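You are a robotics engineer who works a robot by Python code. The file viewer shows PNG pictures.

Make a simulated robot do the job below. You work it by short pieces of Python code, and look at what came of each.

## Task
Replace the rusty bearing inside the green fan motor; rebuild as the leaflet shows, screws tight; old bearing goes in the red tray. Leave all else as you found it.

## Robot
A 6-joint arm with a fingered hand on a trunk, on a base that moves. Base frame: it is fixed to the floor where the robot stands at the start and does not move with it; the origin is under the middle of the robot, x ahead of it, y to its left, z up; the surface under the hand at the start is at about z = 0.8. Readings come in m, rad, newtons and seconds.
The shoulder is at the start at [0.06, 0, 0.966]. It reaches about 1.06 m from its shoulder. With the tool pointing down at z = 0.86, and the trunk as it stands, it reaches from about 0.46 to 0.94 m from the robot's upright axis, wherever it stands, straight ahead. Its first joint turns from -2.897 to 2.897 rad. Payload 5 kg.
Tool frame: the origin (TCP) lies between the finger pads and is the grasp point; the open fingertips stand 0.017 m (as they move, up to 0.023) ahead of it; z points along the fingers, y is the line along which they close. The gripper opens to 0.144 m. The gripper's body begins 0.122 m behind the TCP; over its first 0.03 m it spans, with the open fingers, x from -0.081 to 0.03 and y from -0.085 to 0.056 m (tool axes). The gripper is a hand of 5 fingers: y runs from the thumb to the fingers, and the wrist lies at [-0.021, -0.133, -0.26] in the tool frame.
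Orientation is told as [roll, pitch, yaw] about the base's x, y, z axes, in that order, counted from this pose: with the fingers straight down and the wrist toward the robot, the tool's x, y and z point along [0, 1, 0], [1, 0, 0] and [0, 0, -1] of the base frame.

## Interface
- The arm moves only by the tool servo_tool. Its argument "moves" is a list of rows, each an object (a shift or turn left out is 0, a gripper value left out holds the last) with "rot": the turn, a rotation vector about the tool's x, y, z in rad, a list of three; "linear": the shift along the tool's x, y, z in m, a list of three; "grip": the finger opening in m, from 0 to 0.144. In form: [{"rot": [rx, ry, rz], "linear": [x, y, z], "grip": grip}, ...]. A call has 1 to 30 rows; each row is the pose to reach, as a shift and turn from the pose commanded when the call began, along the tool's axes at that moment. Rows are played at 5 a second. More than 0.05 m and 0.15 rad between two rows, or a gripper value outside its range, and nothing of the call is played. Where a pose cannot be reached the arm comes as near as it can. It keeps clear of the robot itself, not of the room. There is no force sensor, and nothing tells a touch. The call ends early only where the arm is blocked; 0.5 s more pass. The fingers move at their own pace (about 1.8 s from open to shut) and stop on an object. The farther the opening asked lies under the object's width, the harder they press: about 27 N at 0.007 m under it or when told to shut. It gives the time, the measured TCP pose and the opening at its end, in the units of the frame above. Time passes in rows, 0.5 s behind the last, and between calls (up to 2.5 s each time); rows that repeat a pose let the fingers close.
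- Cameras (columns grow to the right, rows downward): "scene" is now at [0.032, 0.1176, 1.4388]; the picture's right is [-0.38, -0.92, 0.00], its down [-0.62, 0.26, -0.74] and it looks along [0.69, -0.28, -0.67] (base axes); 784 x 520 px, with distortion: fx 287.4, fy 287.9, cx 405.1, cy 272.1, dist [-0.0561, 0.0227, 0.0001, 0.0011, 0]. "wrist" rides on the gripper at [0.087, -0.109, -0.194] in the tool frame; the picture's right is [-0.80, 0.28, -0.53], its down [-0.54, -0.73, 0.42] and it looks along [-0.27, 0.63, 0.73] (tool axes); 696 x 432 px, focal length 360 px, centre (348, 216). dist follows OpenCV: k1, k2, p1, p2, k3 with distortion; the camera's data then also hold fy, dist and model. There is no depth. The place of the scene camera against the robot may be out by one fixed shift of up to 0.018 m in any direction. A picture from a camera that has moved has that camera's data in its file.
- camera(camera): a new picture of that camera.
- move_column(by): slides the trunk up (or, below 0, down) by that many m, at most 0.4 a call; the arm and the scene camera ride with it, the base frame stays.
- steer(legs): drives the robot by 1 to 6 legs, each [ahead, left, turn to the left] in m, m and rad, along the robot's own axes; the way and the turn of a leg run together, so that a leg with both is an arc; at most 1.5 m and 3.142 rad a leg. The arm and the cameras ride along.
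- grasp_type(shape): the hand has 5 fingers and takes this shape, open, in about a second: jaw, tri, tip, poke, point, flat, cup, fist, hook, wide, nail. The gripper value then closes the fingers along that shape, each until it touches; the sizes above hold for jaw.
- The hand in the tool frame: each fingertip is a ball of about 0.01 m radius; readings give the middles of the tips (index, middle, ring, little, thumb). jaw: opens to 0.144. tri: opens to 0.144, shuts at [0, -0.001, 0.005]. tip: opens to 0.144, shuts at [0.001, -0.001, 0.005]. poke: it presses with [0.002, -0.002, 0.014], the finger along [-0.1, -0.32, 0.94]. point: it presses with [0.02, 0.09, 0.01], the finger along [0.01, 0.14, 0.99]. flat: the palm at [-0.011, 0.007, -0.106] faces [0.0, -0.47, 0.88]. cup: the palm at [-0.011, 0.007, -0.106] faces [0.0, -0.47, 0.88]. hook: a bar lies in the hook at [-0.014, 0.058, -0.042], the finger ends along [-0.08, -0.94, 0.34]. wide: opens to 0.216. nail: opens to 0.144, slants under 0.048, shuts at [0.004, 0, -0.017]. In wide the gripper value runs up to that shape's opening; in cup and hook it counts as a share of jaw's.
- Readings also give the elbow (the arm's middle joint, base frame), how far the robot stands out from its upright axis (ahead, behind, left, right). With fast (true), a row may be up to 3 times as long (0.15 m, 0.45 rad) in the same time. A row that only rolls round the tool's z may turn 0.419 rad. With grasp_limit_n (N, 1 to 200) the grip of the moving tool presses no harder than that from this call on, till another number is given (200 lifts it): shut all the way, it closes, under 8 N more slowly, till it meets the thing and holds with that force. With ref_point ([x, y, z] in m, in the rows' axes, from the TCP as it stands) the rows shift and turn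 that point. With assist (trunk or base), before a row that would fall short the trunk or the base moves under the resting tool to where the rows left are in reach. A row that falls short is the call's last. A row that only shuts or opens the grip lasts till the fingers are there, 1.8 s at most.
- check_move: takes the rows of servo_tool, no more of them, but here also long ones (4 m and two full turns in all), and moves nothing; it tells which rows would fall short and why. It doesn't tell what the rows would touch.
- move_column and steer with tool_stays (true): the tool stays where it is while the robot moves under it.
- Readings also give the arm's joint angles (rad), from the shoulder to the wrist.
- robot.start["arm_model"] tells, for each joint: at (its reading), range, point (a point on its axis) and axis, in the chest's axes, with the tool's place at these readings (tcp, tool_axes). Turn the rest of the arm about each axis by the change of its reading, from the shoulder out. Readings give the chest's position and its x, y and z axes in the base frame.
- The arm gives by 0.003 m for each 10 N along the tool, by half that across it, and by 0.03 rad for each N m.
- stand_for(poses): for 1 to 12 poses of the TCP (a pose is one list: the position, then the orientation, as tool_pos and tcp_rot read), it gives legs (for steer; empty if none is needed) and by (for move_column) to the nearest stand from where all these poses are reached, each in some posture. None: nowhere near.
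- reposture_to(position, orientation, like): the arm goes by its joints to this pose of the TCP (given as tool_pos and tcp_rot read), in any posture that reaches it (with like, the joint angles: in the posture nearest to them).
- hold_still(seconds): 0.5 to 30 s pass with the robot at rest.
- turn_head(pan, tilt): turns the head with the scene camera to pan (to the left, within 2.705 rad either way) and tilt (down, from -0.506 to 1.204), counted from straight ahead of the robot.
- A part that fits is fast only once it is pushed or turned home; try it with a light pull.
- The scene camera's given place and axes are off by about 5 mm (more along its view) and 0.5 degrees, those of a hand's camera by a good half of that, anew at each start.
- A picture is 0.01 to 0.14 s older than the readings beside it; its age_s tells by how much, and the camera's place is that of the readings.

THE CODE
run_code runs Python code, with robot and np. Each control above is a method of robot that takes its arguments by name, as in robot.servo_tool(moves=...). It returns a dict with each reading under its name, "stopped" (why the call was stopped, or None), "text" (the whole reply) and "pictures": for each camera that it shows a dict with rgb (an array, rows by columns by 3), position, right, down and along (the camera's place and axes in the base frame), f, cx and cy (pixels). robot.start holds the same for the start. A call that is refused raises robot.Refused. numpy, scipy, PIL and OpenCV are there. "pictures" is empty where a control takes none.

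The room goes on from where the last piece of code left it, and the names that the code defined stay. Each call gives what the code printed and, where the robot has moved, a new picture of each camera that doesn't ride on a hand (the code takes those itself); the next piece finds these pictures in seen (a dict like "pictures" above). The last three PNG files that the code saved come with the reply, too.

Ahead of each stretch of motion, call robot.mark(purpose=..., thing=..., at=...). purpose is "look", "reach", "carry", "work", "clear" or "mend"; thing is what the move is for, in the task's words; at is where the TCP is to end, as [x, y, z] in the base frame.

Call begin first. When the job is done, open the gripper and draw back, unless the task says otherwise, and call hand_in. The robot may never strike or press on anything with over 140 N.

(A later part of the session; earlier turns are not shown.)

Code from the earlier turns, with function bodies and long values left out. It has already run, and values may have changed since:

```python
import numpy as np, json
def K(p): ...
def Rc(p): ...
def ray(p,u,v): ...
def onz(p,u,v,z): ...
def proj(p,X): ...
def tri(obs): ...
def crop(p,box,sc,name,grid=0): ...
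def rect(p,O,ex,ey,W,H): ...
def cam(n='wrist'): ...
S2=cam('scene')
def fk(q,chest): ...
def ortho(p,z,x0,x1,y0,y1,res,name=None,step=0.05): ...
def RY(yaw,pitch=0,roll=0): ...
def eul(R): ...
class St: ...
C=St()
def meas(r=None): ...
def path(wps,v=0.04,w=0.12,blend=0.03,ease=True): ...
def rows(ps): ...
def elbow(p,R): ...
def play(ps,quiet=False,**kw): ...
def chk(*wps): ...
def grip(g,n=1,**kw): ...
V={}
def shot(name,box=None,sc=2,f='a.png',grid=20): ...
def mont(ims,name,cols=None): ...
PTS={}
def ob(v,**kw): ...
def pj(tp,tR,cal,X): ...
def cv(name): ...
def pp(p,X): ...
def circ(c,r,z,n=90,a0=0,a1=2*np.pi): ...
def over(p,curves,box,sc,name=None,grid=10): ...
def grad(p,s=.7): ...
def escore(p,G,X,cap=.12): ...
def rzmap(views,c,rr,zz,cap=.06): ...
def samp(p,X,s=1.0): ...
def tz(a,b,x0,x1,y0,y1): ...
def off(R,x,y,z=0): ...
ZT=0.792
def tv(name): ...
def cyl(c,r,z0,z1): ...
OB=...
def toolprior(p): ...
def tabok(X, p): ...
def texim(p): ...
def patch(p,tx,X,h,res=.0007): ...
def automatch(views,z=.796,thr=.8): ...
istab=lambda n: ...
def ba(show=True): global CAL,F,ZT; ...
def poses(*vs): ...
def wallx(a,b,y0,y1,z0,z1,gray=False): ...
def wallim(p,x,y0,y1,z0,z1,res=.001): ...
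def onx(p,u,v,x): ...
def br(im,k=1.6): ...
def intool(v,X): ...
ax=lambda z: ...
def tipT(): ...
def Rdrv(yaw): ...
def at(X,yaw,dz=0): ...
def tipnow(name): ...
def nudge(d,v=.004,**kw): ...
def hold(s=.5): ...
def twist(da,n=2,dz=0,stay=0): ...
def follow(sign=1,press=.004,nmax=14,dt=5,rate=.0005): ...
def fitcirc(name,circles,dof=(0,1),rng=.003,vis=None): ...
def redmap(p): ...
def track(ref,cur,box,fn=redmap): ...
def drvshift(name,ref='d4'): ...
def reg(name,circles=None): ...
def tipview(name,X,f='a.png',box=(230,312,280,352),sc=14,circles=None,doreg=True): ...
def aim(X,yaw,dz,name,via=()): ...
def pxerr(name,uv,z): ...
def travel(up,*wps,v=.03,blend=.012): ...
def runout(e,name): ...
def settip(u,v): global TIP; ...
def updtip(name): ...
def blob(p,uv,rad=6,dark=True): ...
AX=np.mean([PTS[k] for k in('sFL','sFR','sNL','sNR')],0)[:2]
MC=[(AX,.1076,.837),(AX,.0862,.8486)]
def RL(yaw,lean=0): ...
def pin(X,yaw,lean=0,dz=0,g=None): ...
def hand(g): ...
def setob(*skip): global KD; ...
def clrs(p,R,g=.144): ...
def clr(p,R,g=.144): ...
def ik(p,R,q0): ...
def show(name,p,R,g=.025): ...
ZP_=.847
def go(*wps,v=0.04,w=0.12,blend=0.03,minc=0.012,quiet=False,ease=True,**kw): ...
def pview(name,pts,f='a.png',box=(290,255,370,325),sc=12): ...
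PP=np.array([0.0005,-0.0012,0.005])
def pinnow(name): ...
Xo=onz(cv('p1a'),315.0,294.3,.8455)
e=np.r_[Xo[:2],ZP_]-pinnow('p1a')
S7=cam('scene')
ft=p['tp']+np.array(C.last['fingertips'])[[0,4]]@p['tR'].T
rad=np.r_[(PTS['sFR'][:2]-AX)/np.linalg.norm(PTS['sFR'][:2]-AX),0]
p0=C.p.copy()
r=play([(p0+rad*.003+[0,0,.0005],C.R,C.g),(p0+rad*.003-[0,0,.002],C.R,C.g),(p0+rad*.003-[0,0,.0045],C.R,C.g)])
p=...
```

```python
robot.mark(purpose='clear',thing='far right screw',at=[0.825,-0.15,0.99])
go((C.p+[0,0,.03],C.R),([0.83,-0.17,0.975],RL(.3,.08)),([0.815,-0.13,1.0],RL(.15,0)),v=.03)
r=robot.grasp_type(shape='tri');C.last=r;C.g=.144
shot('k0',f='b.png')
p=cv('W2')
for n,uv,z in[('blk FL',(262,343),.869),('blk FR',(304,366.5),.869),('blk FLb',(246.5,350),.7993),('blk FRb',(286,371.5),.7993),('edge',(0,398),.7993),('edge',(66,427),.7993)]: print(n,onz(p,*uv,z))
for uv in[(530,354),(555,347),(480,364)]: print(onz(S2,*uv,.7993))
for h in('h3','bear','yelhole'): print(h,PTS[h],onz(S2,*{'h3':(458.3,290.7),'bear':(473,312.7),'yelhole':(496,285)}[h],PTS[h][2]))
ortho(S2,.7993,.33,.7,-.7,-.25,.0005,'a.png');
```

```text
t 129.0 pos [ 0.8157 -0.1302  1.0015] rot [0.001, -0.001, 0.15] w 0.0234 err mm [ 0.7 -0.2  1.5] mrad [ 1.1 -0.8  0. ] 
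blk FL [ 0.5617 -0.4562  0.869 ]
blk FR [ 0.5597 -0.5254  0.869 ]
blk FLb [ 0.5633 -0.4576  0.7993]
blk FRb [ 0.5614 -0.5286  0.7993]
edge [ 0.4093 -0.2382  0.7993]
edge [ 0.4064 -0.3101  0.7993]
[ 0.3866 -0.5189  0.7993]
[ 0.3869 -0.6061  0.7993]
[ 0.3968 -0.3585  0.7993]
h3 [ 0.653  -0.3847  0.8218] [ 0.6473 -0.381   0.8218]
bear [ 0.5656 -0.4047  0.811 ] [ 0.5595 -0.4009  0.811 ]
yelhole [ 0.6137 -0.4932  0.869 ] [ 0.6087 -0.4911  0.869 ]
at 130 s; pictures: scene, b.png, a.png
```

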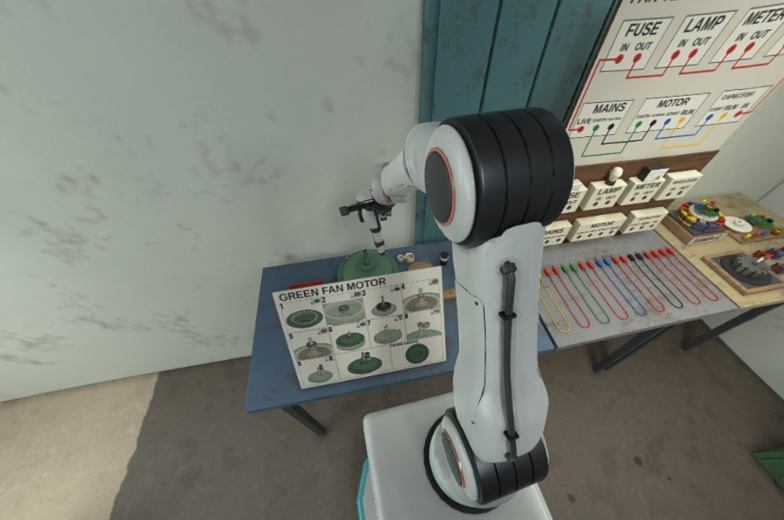

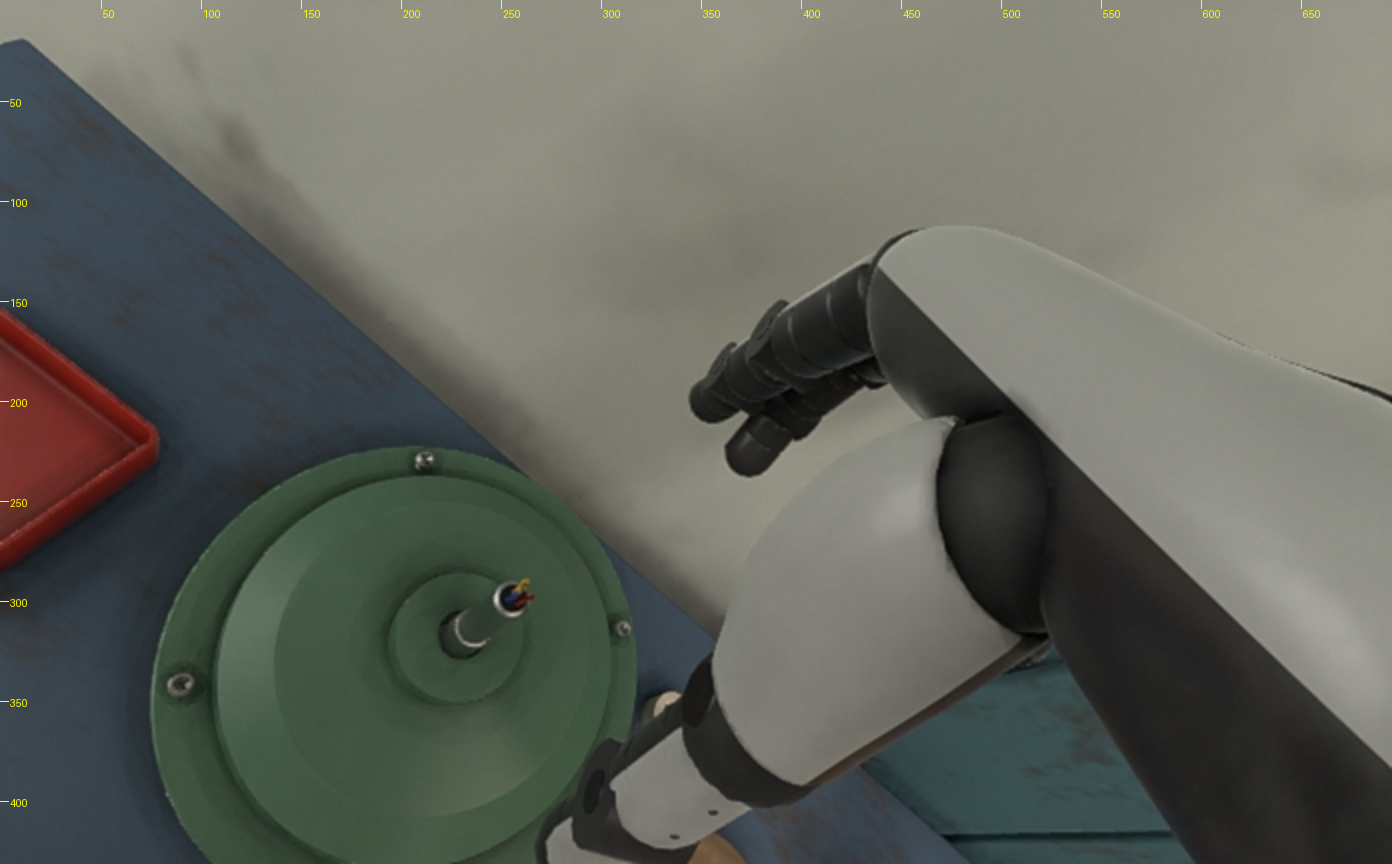

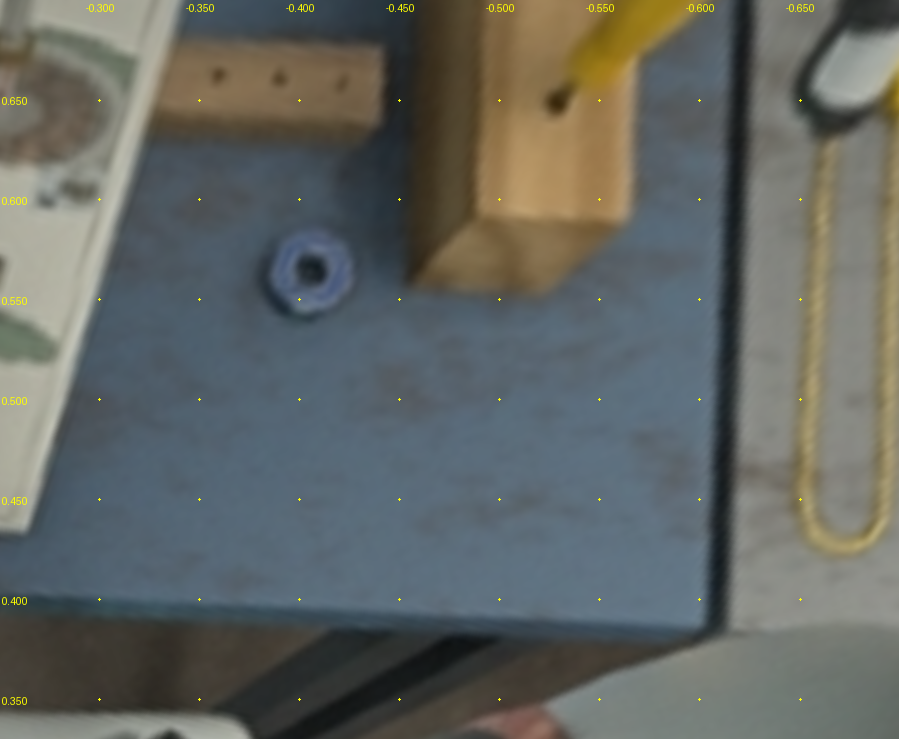

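```python
OB['block']=np.array([[x,y-.0405*(x-.752),z] for x in np.arange(.561,.756,.008) for y in(-.4645,-.48,-.50,-.52,-.534) for z in(.81,.83,.85,.869)])
PK=np.array([.446,-.50])
def coverpts(c,z0): return np.vstack([circ(c,r,z+z0,int(20+r*700)) for r,z in[(.1076,.006),(.097,.006),(.086,.017),(.068,.029),(.047,.033),(.027,.049),(.012,.049)]])
OB['coverP']=coverpts(PK,ZT);OB['rack']=np.array([[.654+a+.0405*(y+.37),y,.822] for a in(-.02,0,.02) for y in np.arange(-.435,-.3,.008)])
setob()
def best(name,X,g,leans=(0,),step=.2):
    for ln in leans: print(name,ln,[(round(y,1),round(clr(np.array(X),RL(y,ln),g)*1000)) for y in np.arange(-3.0,3.1,step)])
best('newbearing',[.5656,-.4047,.816],.052)
setob('shaft','coverP');best('hub',[*AX,.883],.07);best('upper',[*AX,.875],.055);best('lower',[*AX,.825],.055);best('park',[*PK,.852],.07)
best('ring',[*PTS['ring'][:2],.93],.03);best('tray',[.77,.125,.825],.055)
```

```text
newbearing 0 [(-3.0, -19), (-2.8, 3), (-2.6, 2), (-2.4, 2), (-2.2, -4), (-2.0, -30), (-1.8, -46), (-1.6, -25), (-1.4, -6), (-1.2, -4), (-1.0, -4), (-0.8, -20), (-0.6, -5), (-0.4, -6), (-0.2, -5), (0.0, -3), (0.2, -6), (0.4, -2), (0.6, 0), (0.8, 2), (1.0, 3), (1.2, -4), (1.4, -12), (1.6, -7), (1.8, -6), (2.0, -5), (2.2, -5), (2.4, -11), (2.6, -1), (2.8, 12), (3.0, -13)]
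hub 0 [(-3.0, -4), (-2.8, 7), (-2.6, 2), (-2.4, 3), (-2.2, 9), (-2.0, 21), (-1.8, 38), (-1.6, 60), (-1.4, 85), (-1.2, 96), (-1.0, 84), (-0.8, 72), (-0.6, 62), (-0.4, 56), (-0.2, 54), (0.0, 56), (0.2, 52), (0.4, 43), (0.6, 40), (0.8, 42), (1.0, 50), (1.2, 64), (1.4, 82), (1.6, 90), (1.8, 67), (2.0, 43), (2.2, 23), (2.4, 7), (2.6, -4), (2.8, -11), (3.0, -12)]
upper 0 [(-3.0, -4), (-2.8, 7), (-2.6, 1), (-2.4, 2), (-2.2, 9), (-2.0, 21), (-1.8, 38), (-1.6, 60), (-1.4, 85), (-1.2, 90), (-1.0, 79), (-0.8, 67), (-0.6, 57), (-0.4, 50), (-0.2, 48), (0.0, 50), (0.2, 51), (0.4, 42), (0.6, 38), (0.8, 41), (1.0, 49), (1.2, 63), (1.4, 81), (1.6, 90), (1.8, 67), (2.0, 43), (2.2, 24), (2.4, 7), (2.6, -4), (2.8, -11), (3.0, -12)]
lower 0 [(-3.0, -4), (-2.8, 7), (-2.6, 3), (-2.4, 3), (-2.2, 10), (-2.0, 22), (-1.8, 38), (-1.6, 60), (-1.4, 68), (-1.2, 58), (-1.0, 47), (-0.8, 38), (-0.6, 29), (-0.4, 24), (-0.2, 22), (0.0, 24), (0.2, 30), (0.4, 40), (0.6, 49), (0.8, 52), (1.0, 59), (1.2, 71), (1.4, 89), (1.6, 90), (1.8, 67), (2.0, 43), (2.2, 24), (2.4, 7), (2.6, -4), (2.8, -11), (3.0, -12)]
park 0 [(-3.0, 46), (-2.8, 49), (-2.6, 49), (-2.4, 47), (-2.2, 53), (-2.0, 69), (-1.8, 87), (-1.6, 95), (-1.4, 86), (-1.2, 82), (-1.0, 73), (-0.8, 65), (-0.6, 59), (-0.4, 55), (-0.2, 53), (0.0, 53), (0.2, 55), (0.4, 58), (0.6, 57), (0.8, 53), (1.0, 51), (1.2, 50), (1.4, 53), (1.6, 56), (1.8, 61), (2.0, 64), (2.2, 66), (2.4, 60), (2.6, 53), (2.8, 49), (3.0, 46)]
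ring 0 [(-3.0, 13), (-2.8, 2), (-2.6, 3), (-2.4, 28), (-2.2, 35), (-2.0, 47), (-1.8, 64), (-1.6, 86), (-1.4, 90), (-1.2, 90), (-1.0, 90), (-0.8, 83), (-0.6, 76), (-0.4, 73), (-0.2, 73), (0.0, 66), (0.2, 56), (0.4, 51), (0.6, 50), (0.8, 58), (1.0, 77), (1.2, 89), (1.4, 92), (1.6, 87), (1.8, 61), (2.0, 38), (2.2, 18), (2.4, 3), (2.6, -9), (2.8, -14), (3.0, -1)]
tray 0 [(-3.0, -13), (-2.8, -13), (-2.6, -12), (-2.4, -15), (-2.2, -15), (-2.0, -17), (-1.8, 12), (-1.6, 27), (-1.4, 31), (-1.2, 30), (-1.0, 21), (-0.8, 12), (-0.6, -1), (-0.4, -11), (-0.2, -13), (0.0, -11), (0.2, -3), (0.4, 9), (0.6, 13), (0.8, 15), (1.0, 23), (1.2, 35), (1.4, 52), (1.6, 72), (1.8, 86), (2.0, 83), (2.2, 63), (2.4, 47), (2.6, -13), (2.8, -13), (3.0, -13)]
at 130 s; pictures: none, as the robot has not moved
```

```python
setob()
B0=np.array([.5656,-.4047,.816])
for y in list(np.arange(-1.5,-.85,.1))+list(np.arange(0.0,1.25,.1))+[2.7,2.8,2.9,-2.8,-2.6,-2.4]:
    for ln in (0,.15):
        c=clrs(B0,RL(y,ln),.05);print('%.1f/%.2f'%(y,ln),{k:round(v*1000) for k,v in c.items() if v<.02},end='   ')
    print()
```

```text
-1.5/0.00 {'leaf': -12, 'block': -7}   -1.5/0.15 {'leaf': -45, 'block': -8, 'coverP': 20}   
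-1.4/0.00 {'leaf': 0, 'block': -6}   -1.4/0.15 {'leaf': -35, 'block': -7}   
-1.3/0.00 {'leaf': 11, 'block': -5}   -1.3/0.15 {'leaf': -23, 'block': -5}   
-1.2/0.00 {'leaf': 5, 'block': -4}   -1.2/0.15 {'leaf': -11, 'block': -2}   
-1.1/0.00 {'leaf': -2, 'block': -1}   -1.1/0.15 {'leaf': 1, 'block': 2}   
-1.0/0.00 {'leaf': -4, 'block': 2}   -1.0/0.15 {'leaf': 2, 'block': 4}   
-0.9/0.00 {'leaf': -17, 'block': -2}   -0.9/0.15 {'leaf': -6, 'block': 3}   
0.0/0.00 {'yel': -2, 'block': -3, 'coverP': 11, 'rack': 19}   0.0/0.15 {'yel': 14, 'block': 3, 'coverP': 10, 'rack': 18}   
0.1/0.00 {'yel': 0, 'block': -4, 'coverP': 8, 'rack': 19}   0.1/0.15 {'yel': 17, 'block': 3, 'coverP': 8, 'rack': 19}   
0.2/0.00 {'yel': 4, 'block': -6, 'coverP': 6}   0.2/0.15 {'yel': 19, 'block': 5, 'coverP': 6}   
0.3/0.00 {'yel': 10, 'block': -4, 'coverP': 5}   0.3/0.15 {'block': 7, 'coverP': 5}   
0.4/0.00 {'yel': 11, 'block': -2, 'coverP': 3}   0.4/0.15 {'block': 9, 'coverP': 3}   
0.5/0.00 {'yel': 13, 'block': 0, 'coverP': 2}   0.5/0.15 {'block': 10, 'coverP': 2}   
0.6/0.00 {'yel': 13, 'block': 0, 'coverP': 2}   0.6/0.15 {'block': 11, 'coverP': 2}   
0.7/0.00 {'yel': 13, 'block': 2, 'coverP': 2}   0.7/0.15 {'block': 13, 'coverP': 2}   
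0.8/0.00 {'yel': 13, 'block': 4, 'coverP': 3}   0.8/0.15 {'block': 15, 'coverP': 3}   
0.9/0.00 {'yel': 9, 'block': 8, 'coverP': 3}   0.9/0.15 {'block': 18, 'coverP': 3}   
1.0/0.00 {'yel': 5, 'block': 9, 'coverP': 4}   1.0/0.15 {'block': 13, 'coverP': 4}   
1.1/0.00 {'yel': 2, 'block': 5, 'coverP': 5}   1.1/0.15 {'block': 9, 'coverP': 6}   
1.2/0.00 {'yel': -4, 'block': 1, 'coverP': 7}   1.2/0.15 {'block': 5, 'coverP': 8}   
2.7/0.00 {'red': 8, 'block': 17, 'rack': 15}   2.7/0.15 {'red': -10, 'yel': 4, 'block': 8, 'rack': 16}   
2.8/0.00 {'red': 12, 'coverP': 20, 'rack': 14}   2.8/0.15 {'red': -7, 'yel': 9, 'block': 12, 'rack': 15}   
2.9/0.00 {'red': -2, 'coverP': 17, 'rack': 13}   2.9/0.15 {'red': -1, 'yel': 15, 'block': 17, 'coverP': 17, 'rack': 13}   
-2.8/0.00 {'red': 3, 'coverP': 4, 'rack': 15}   -2.8/0.15 {'red': -21, 'coverP': 5, 'rack': 14}   
-2.6/0.00 {'coverP': 3, 'rack': 18}   -2.6/0.15 {'red': 9, 'block': 20, 'coverP': 3, 'rack': 16}   
-2.4/0.00 {'leaf': 17, 'block': 17, 'coverP': 3}   -2.4/0.15 {'block': 10, 'coverP': 3}
at 130 s; pictures: none, as the robot has not moved
```

```python
PK=np.array([.442,-.505]);OB['coverP']=coverpts(PK,ZT);setob('coverP','shaft')
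M=rzmap(['p1a','p1c','h5','h9','s4a','r5'],AX,np.arange(.02,.034,.0002),np.arange(.86,.89,.0003),.04)
Rk=RY(.4);Pk=np.r_[AX,.8825]+off(Rk,0.0,-0.001)
robot.mark(purpose='reach',thing='top cover',at=Pk.tolist())
go((Pk+[0,0,.1],Rk,.072),(Pk+[0,0,.02],Rk),v=.025,blend=.015);print(C.last['fingertips'],C.last['joint angles'])
shot('k1',f=None);print(reg('k1',MC+[(AX,.0268,.880),(AX,.068,.8602)]),intool('k1',np.r_[AX,.88]))
br(over(cv('k1'),[circ(AX,.0268,.88,60),circ(AX,.0268,.867,60)],(240,200,420,390),5.5),1.4).save('a.png')
```

```text
[(0.0272, 0.8804, 0.78), (0.0294, 0.8771, 0.49), (0.0306, 0.8744, 0.48), (0.029, 0.8693, 0.45), (0.0276, 0.8669, 0.44), (0.0238, 0.86, 0.38), (0.0256, 0.86, 0.38), (0.03, 0.8603, 0.35), (0.0206, 0.8618, 0.34), (0.0216, 0.89, 0.23), (0.02, 0.881, 0.2), (0.02, 0.8768, 0.2), (0.02, 0.8747, 0.19)]
t 131.8 pos [ 0.8006 -0.0961  0.9047] rot [-0.001, 0.003, 0.4] w 0.0718 err mm [ 0.6 -0.   2.2] mrad [-2.1  2.4  0. ] 
[[0.0116, 0.0463, 0.0066], [-0.0119, 0.0459, 0.0061], [-0.0347, -0.0102, -0.0787], [-0.0516, -0.0124, -0.0883], [0.0002, -0.0469, 0.0038]] [-0.066, 0.532, 0.0, 1.92, 1.157, 0.244, -1.545]
[-0.0004 -0.0006  0.    ] [0.0007 0.0014 0.0239]
at 132 s; pictures: scene, a.png
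```

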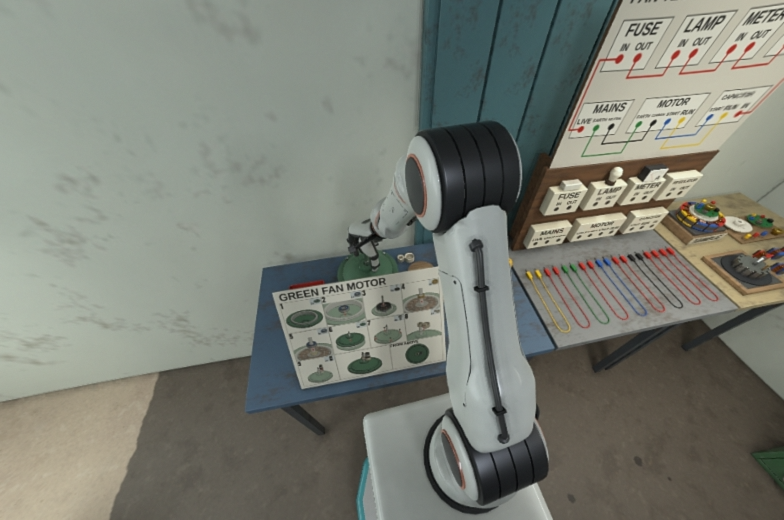

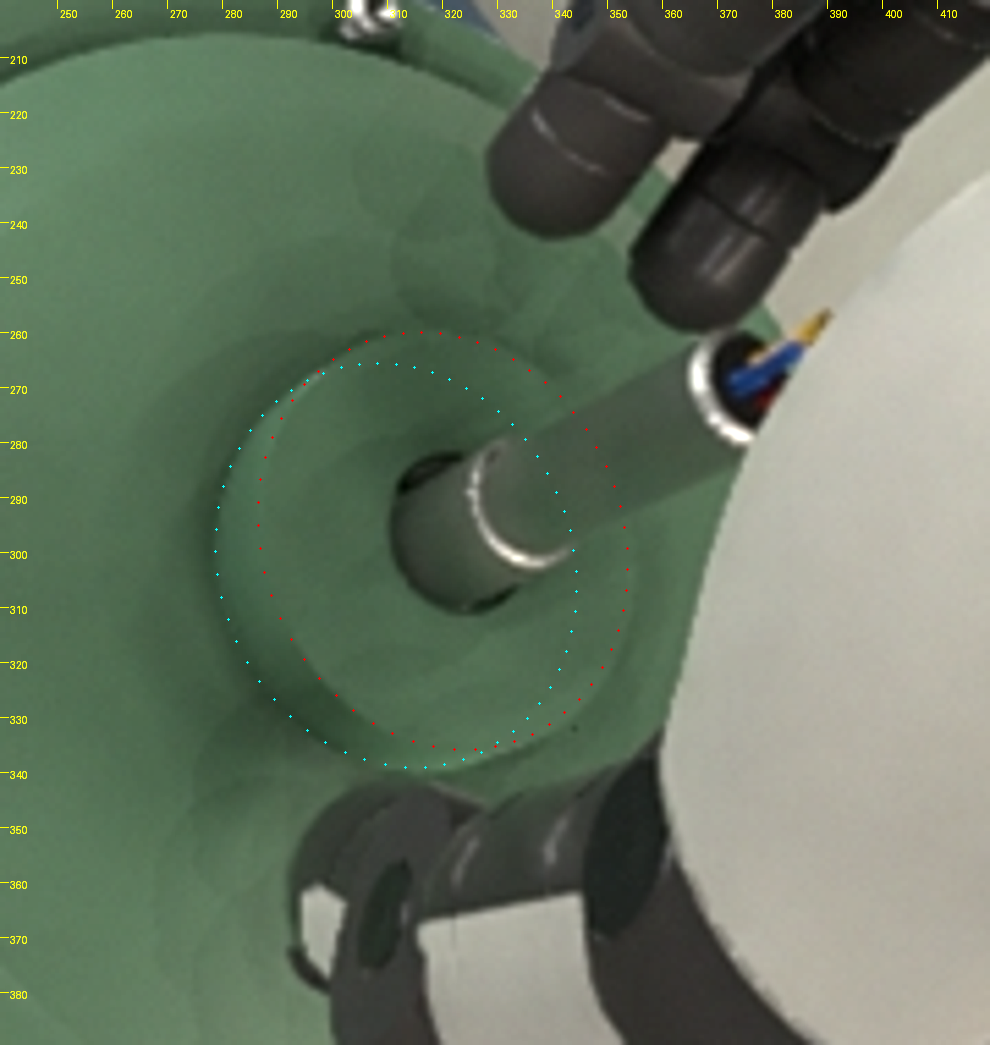

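```python
Pk=Pk+off(Rk,.0005,0)+[0,0,-.002]
go((Pk,Rk,.064),v=.008);print(C.last['fingertips']);shot('k2',f=None)
zc=meas()[0][2];print(zc)
Pk[2]=zc-.001
r=play([(Pk,Rk,.064),(Pk,Rk,0.)],grasp_limit_n=40);print(r['fingertips']);shot('k3',(240,200,420,390),5,'a.png');
```

```text
t 133.1 pos [ 0.8006 -0.0956  0.8831] rot [-0.001, 0.002, 0.4] w 0.0645 err mm [ 0.8 -0.   2.6] mrad [-1.7  1.5  0. ] 
[[0.0113, 0.0403, 0.0065], [-0.0121, 0.0406, 0.0046], [-0.0347, -0.0102, -0.0787], [-0.0503, -0.0118, -0.0885], [0.0003, -0.0442, 0.0041]]
0.8831
t 134.6 pos [ 0.8014 -0.0953  0.8829] rot [-0.001, 0.0, 0.4] w 0.0456 err mm [1.6 0.3 0.8] mrad [-0.9 -0.4  0. ] 
[[0.0121, 0.0312, 0.0049], [-0.0122, 0.0316, 0.0046], [-0.034, -0.01, -0.0806], [-0.0513, -0.0109, -0.09], [0.0, -0.0339, 0.0044]]
at 135 s; pictures: scene, a.png
```

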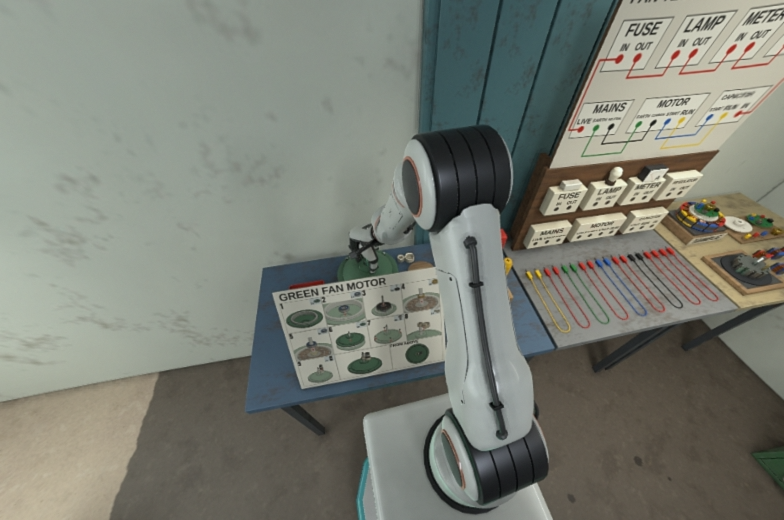

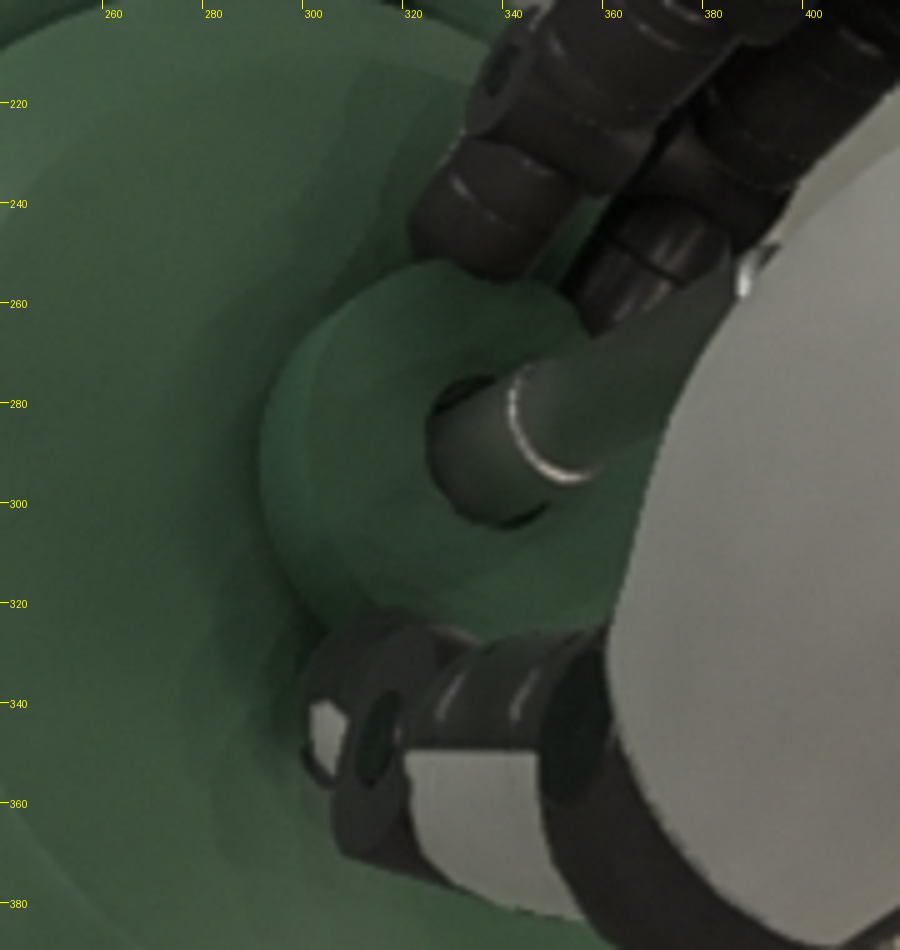

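```python
robot.mark(purpose='carry',thing='top cover',at=[PK[0],PK[1],0.852])
r=go((Pk+[0,0,.008],Rk),v=.002,ease=False);print(r['fingertips'])
shot('k4',f='a.png')
def cmp(names,boxes,sc,f='b.png',k=1.6):
    mont([br(crop(V[n],b,sc,None,10),k) for n in names for b in boxes],f,len(boxes))
bx=[]
for k in('sFL','sNL'):
    u,v=pp(cv('k3'),PTS[k]).round().astype(int);bx.append((u-35,v-30,u+35,v+30))
cmp(['k3','k4'],bx+[(290,245,360,305)],8)
```

```text
t 135.8 pos [ 0.8006 -0.0979  0.8946] rot [0.0, -0.003, 0.396] w 0.0335 err mm [ 0.8 -2.3  4.5] mrad [ 1.2 -2.8 -4. ] 
[[0.0126, 0.0228, 0.0049], [-0.0116, 0.0273, 0.0052], [-0.0359, -0.0053, -0.0932], [-0.0521, -0.0072, -0.1002], [0.0018, -0.0233, 0.0019]]
at 136 s; pictures: scene, a.png, b.png
```

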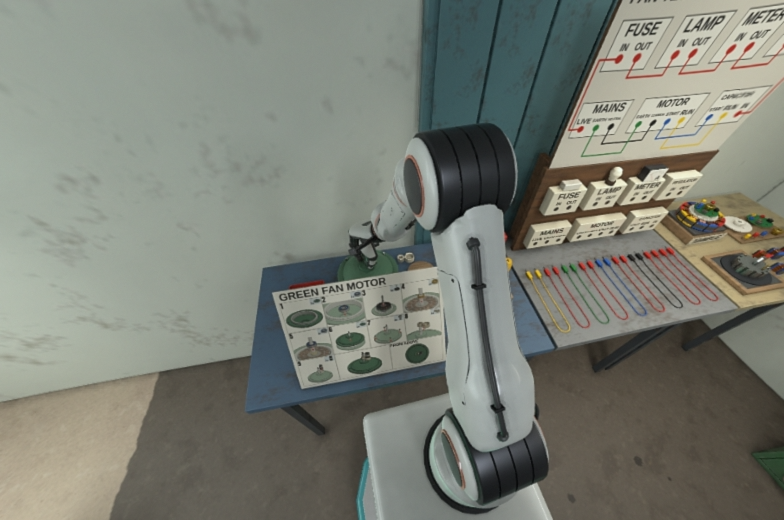

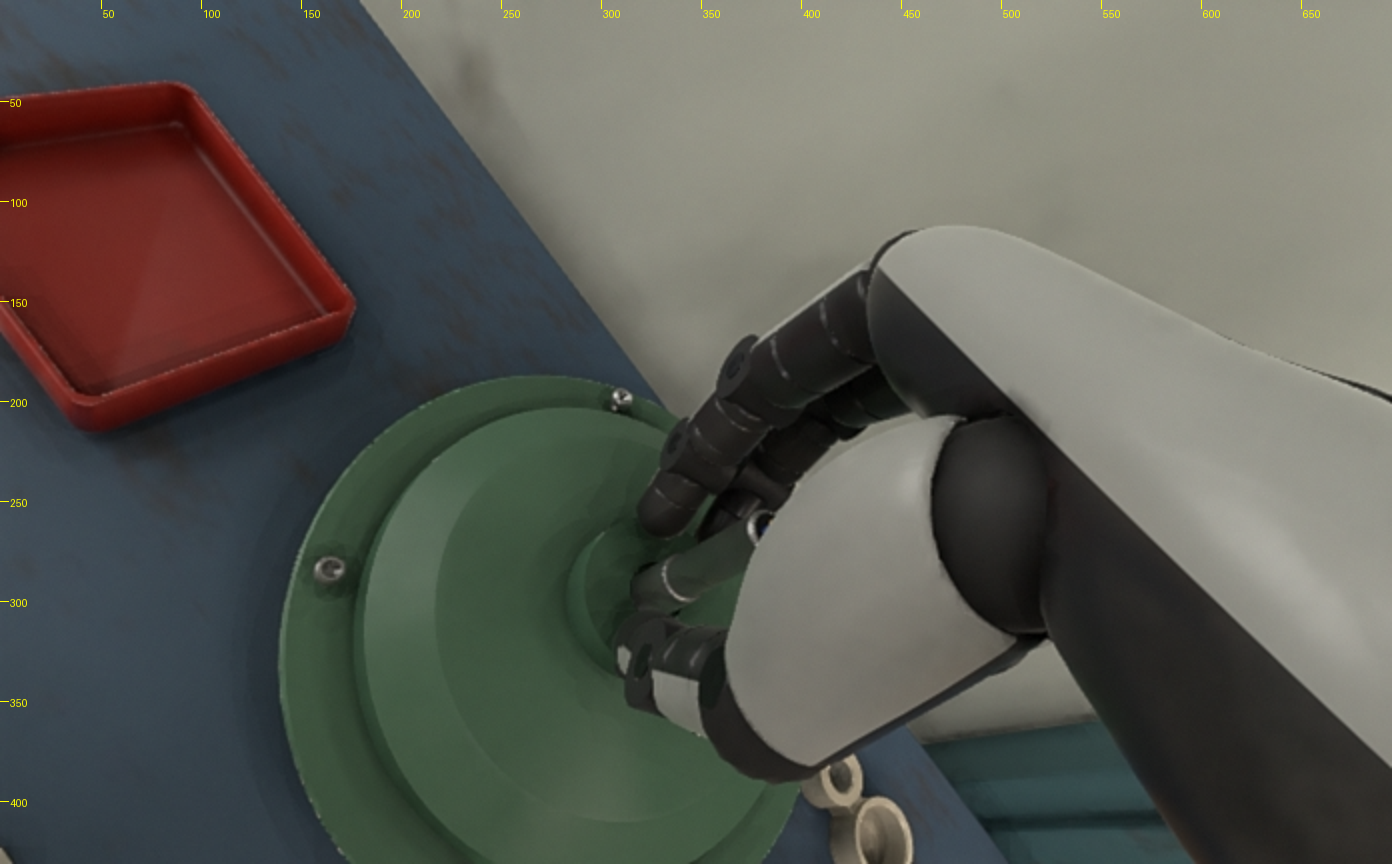

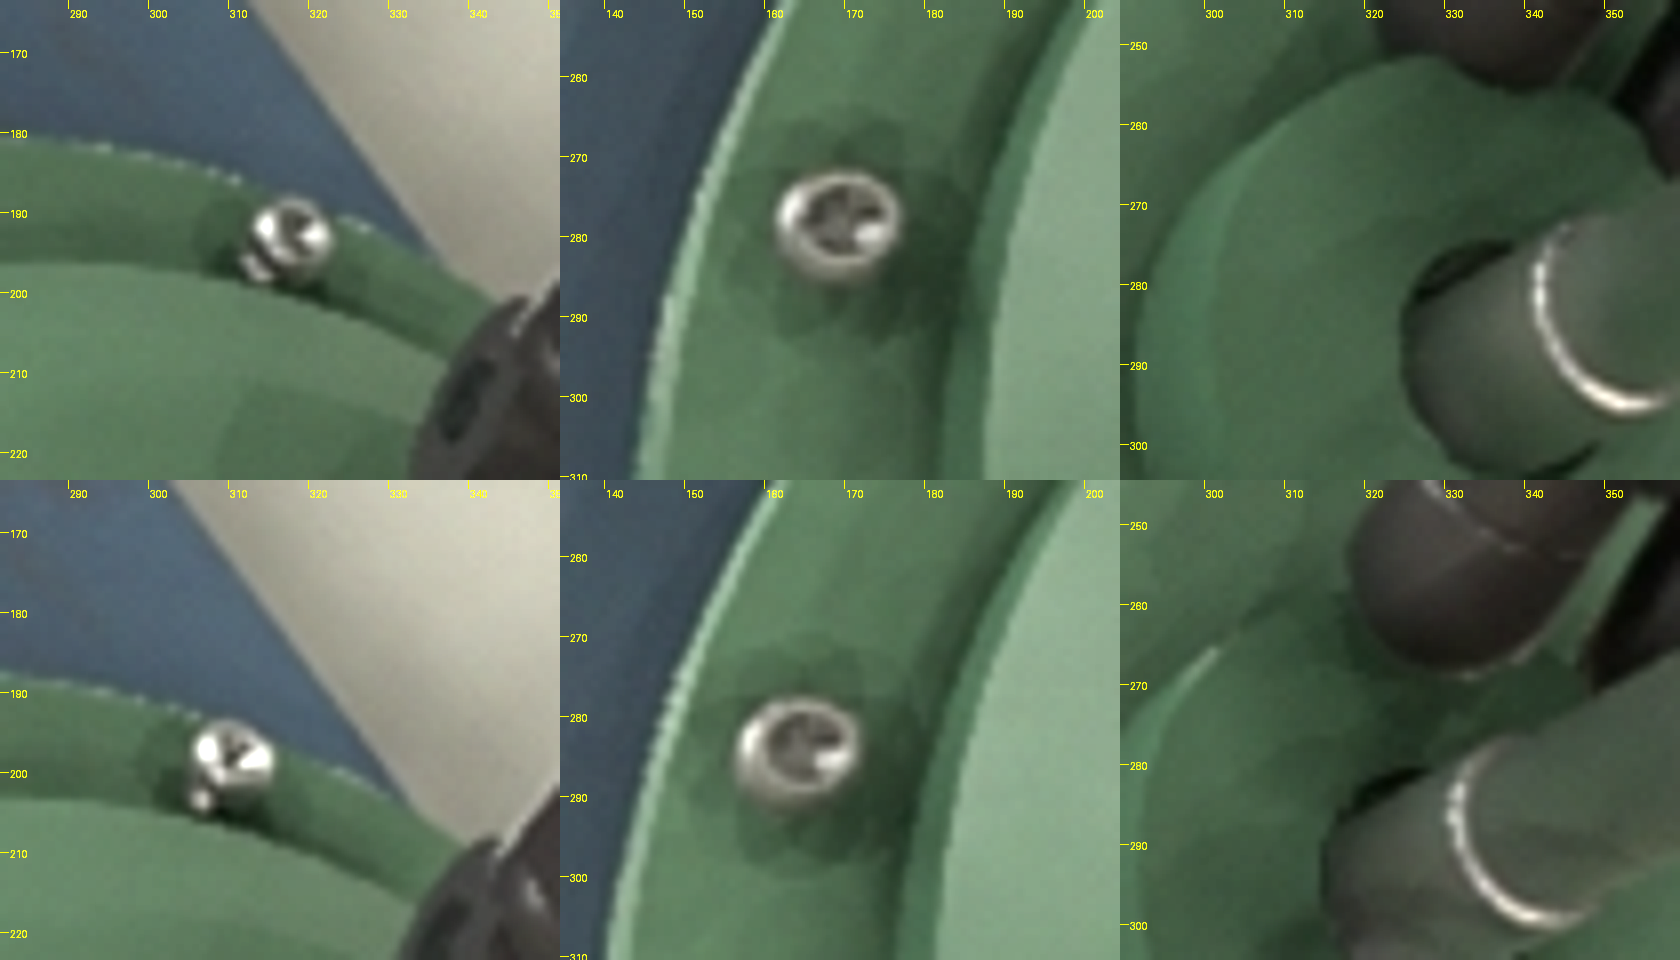

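```python
robot.mark(purpose='mend',thing='top cover',at=(Pk-[0,0,.003]).tolist())
play([(Pk+[0,0,.012],Rk,.064)]*3);print(C.last['fingertips'])
Pk=np.r_[AX,.8775]+off(Rk,0.0005,-0.0018)
r=go((Pk+[0,0,.006],Rk,.064),v=.005,ease=False)
for dz in(.002,0):
    r=play([(Pk+[0,0,dz],Rk,.064)]);print(r['fingertips'])
shot('k5',(240,200,420,390),5,'a.png');V['k5']['contact']=True
print(reg('k5',MC+[(AX,.0272,.8804),(AX,.068,.8602)]),intool('k5',np.r_[AX,.8804]))
```

```text
t 136.8 pos [ 0.8001 -0.0959  0.8944] rot [0.002, 0.003, 0.397] w 0.0637 err mm [ 0.3 -0.3  0.3] mrad [ 0.7  3.5 -3. ] 
[[0.0132, 0.0429, 0.0055], [-0.0116, 0.0435, 0.0059], [-0.0364, -0.0095, -0.0792], [-0.0514, -0.0105, -0.0876], [0.0007, -0.044, 0.0038]]
t 137.7 pos [ 0.8001 -0.0967  0.8832] rot [0.002, 0.005, 0.399] w 0.0637 err mm [ 1.  -0.8 -0.3] mrad [-0.1  5.4 -1. ] 
t 138.4 pos [ 0.8012 -0.0957  0.8831] rot [-0.001, -0.002, 0.398] w 0.0637 err mm [2.1 0.2 3.6] mrad [-0.1 -2.2 -2. ] 
[[0.0118, 0.0418, 0.0061], [-0.0115, 0.0409, 0.005], [-0.0364, -0.0095, -0.0792], [-0.0514, -0.0105, -0.0876], [0.0004, -0.0432, 0.0038]]
t 138.9 pos [ 0.8018 -0.0966  0.8819] rot [-0.003, -0.002, 0.4] w 0.0639 err mm [ 2.7 -0.7  4.4] mrad [-2. -3. -0.] 
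[[0.0118, 0.0418, 0.0061], [-0.0115, 0.0409, 0.005], [-0.0364, -0.0095, -0.0792], [-0.0514, -0.0105, -0.0876], [0.0004, -0.0432, 0.0038]]
[0.0003 0.0012 0.    ] [-0.0002  0.0002  0.0015]
at 139 s; pictures: scene, a.png
```

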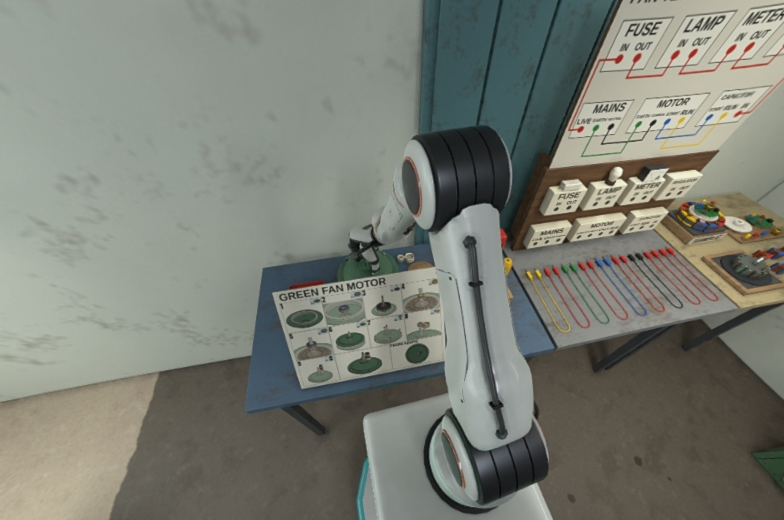

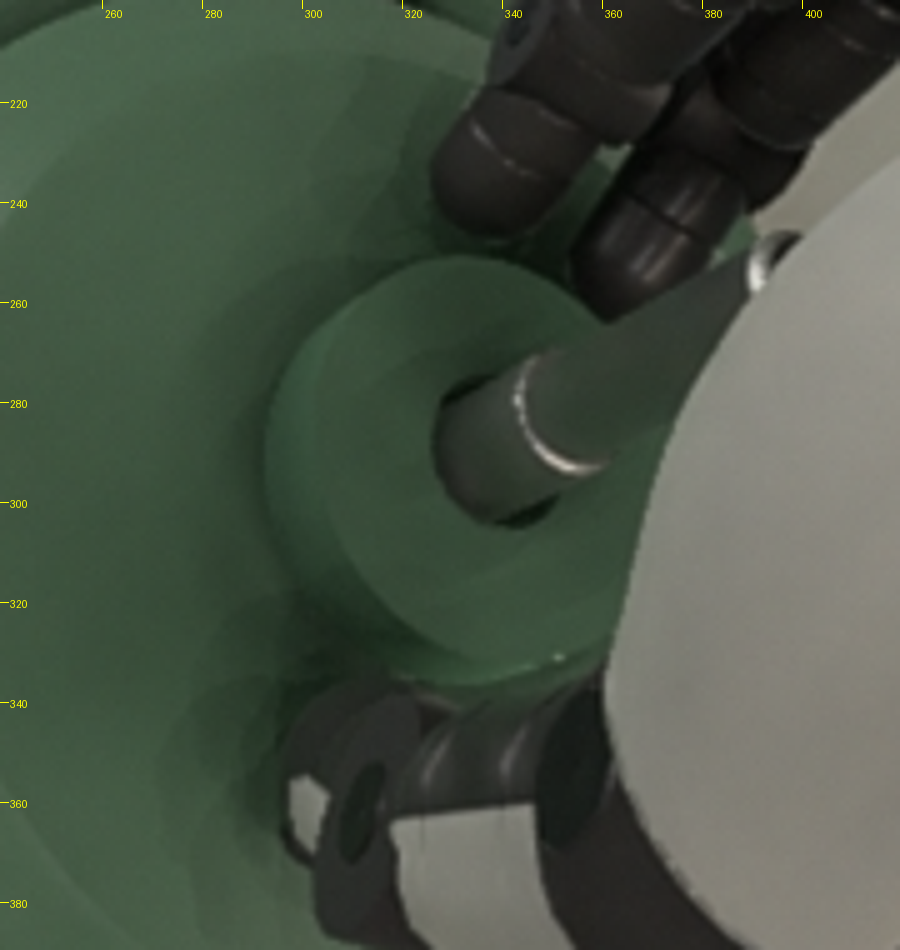

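```python
r=play([(Pk+[0,0,.001],Rk,0.)],grasp_limit_n=25);print(r['fingertips'])
hold(.5);shot('k6',f=None);V['k6']['contact']=True
def hubT(name):
    # cover pose in the tool frame from its circles
    D=fitcirc(name,MC+[(AX,.0272,.8804),(AX,.068,.8602)],dof=(0,1,2));p=cv(name);return p['tR'].T@(np.r_[AX,.8804]-D-p['tp'])
print(hubT('k6'))
for i,dz in enumerate((.004,.006,.008,.010)):
    r=play([(Pk+[0,0,dz],Rk,0.)]);shot('k7%d'%i,f=None);h=hubT('k7%d'%i);print(np.array(r['fingertips'])[[0,1,4]].tolist(),h)
    if h[2]>.0045 or r['gripper_width']<.042: break
br(crop(V['k7%d'%i],(240,200,420,390),5,None,20)).save('a.png')
```

```text
t 139.6 pos [ 0.8009 -0.0953  0.8836] rot [-0.001, -0.005, 0.399] w 0.0517 err mm [1.8 0.6 5.1] mrad [ 1. -5. -1.] 
[[0.0129, 0.0346, 0.0067], [-0.0114, 0.0369, 0.0063], [-0.0364, -0.0095, -0.0792], [-0.0514, -0.0105, -0.0876], [0.0001, -0.0382, 0.006]]
t 140.1 pos [ 0.802  -0.0957  0.8838] rot [-0.002, -0.006, 0.399] w 0.0473 err mm [2.9 0.2 5.3] mrad [ 0.5 -6.3 -1. ]
[-0.0001 -0.0019  0.0027]
t 140.8 pos [ 0.8017 -0.0952  0.8848] rot [0.0, -0.003, 0.396] w 0.0412 err mm [2.6 0.7 3.3] mrad [ 1.2 -2.8 -4. ] 
[[0.0129, 0.026, 0.0047], [-0.0121, 0.0268, 0.0055], [0.0006, -0.032, 0.0028]] [ 0.     -0.0011  0.0036]
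at 141 s; pictures: scene, a.png
```

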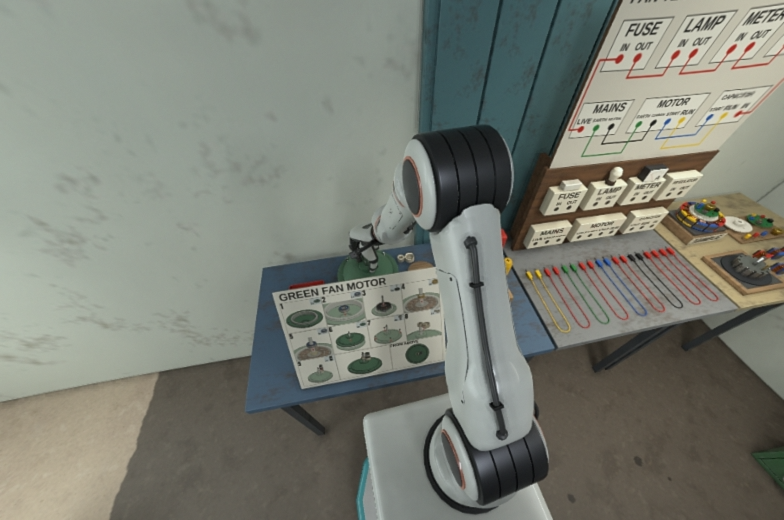

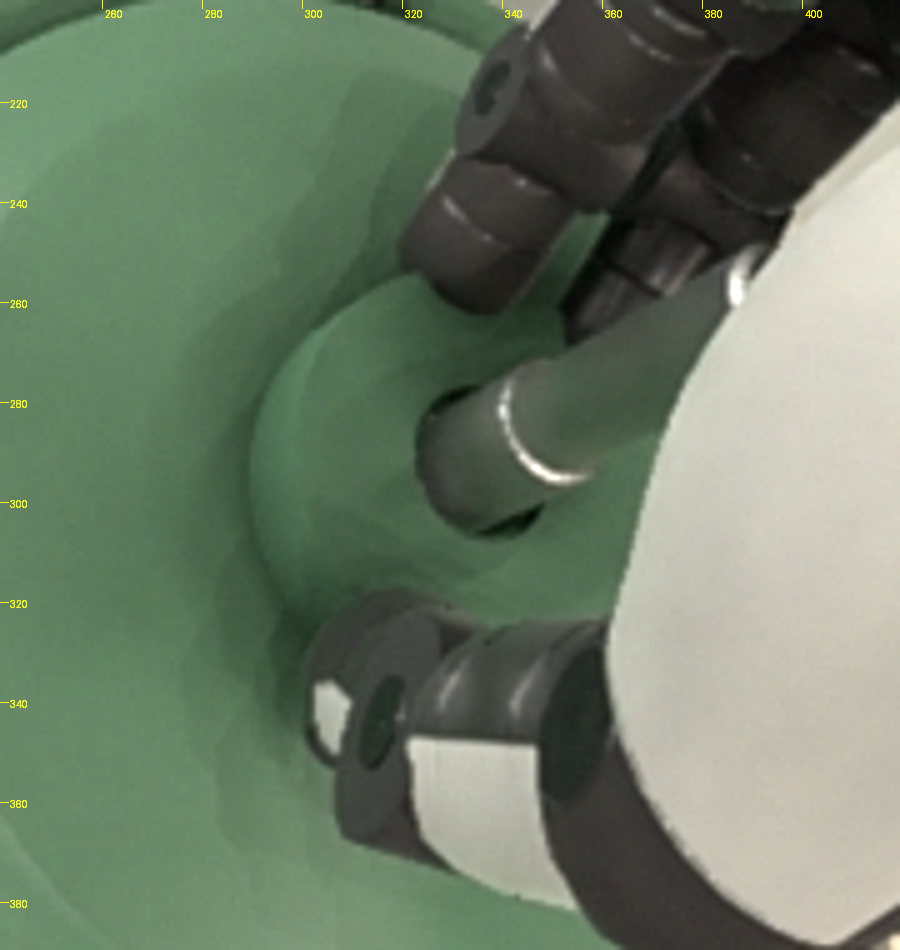

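```python
r=hold(.5);print(np.array(r['fingertips'])[[0,1,4]].tolist())
shot('k8',f=None);print(hubT('k8'))
mont([br(crop(V[v],(280,215,400,365),6,None,20),2) for v in('k5','k6','k8')],'a.png')
```

```text
t 141.3 pos [ 0.8017 -0.0954  0.885 ] rot [0.0, -0.003, 0.394] w 0.0391 err mm [2.6 0.5 3.5] mrad [ 1.2 -2.8 -6. ]
[[0.0134, 0.0257, 0.0057], [-0.0121, 0.0268, 0.0055], [0.0011, -0.0316, 0.0045]]
[ 0.     -0.001   0.0041]
at 141 s; pictures: scene
```

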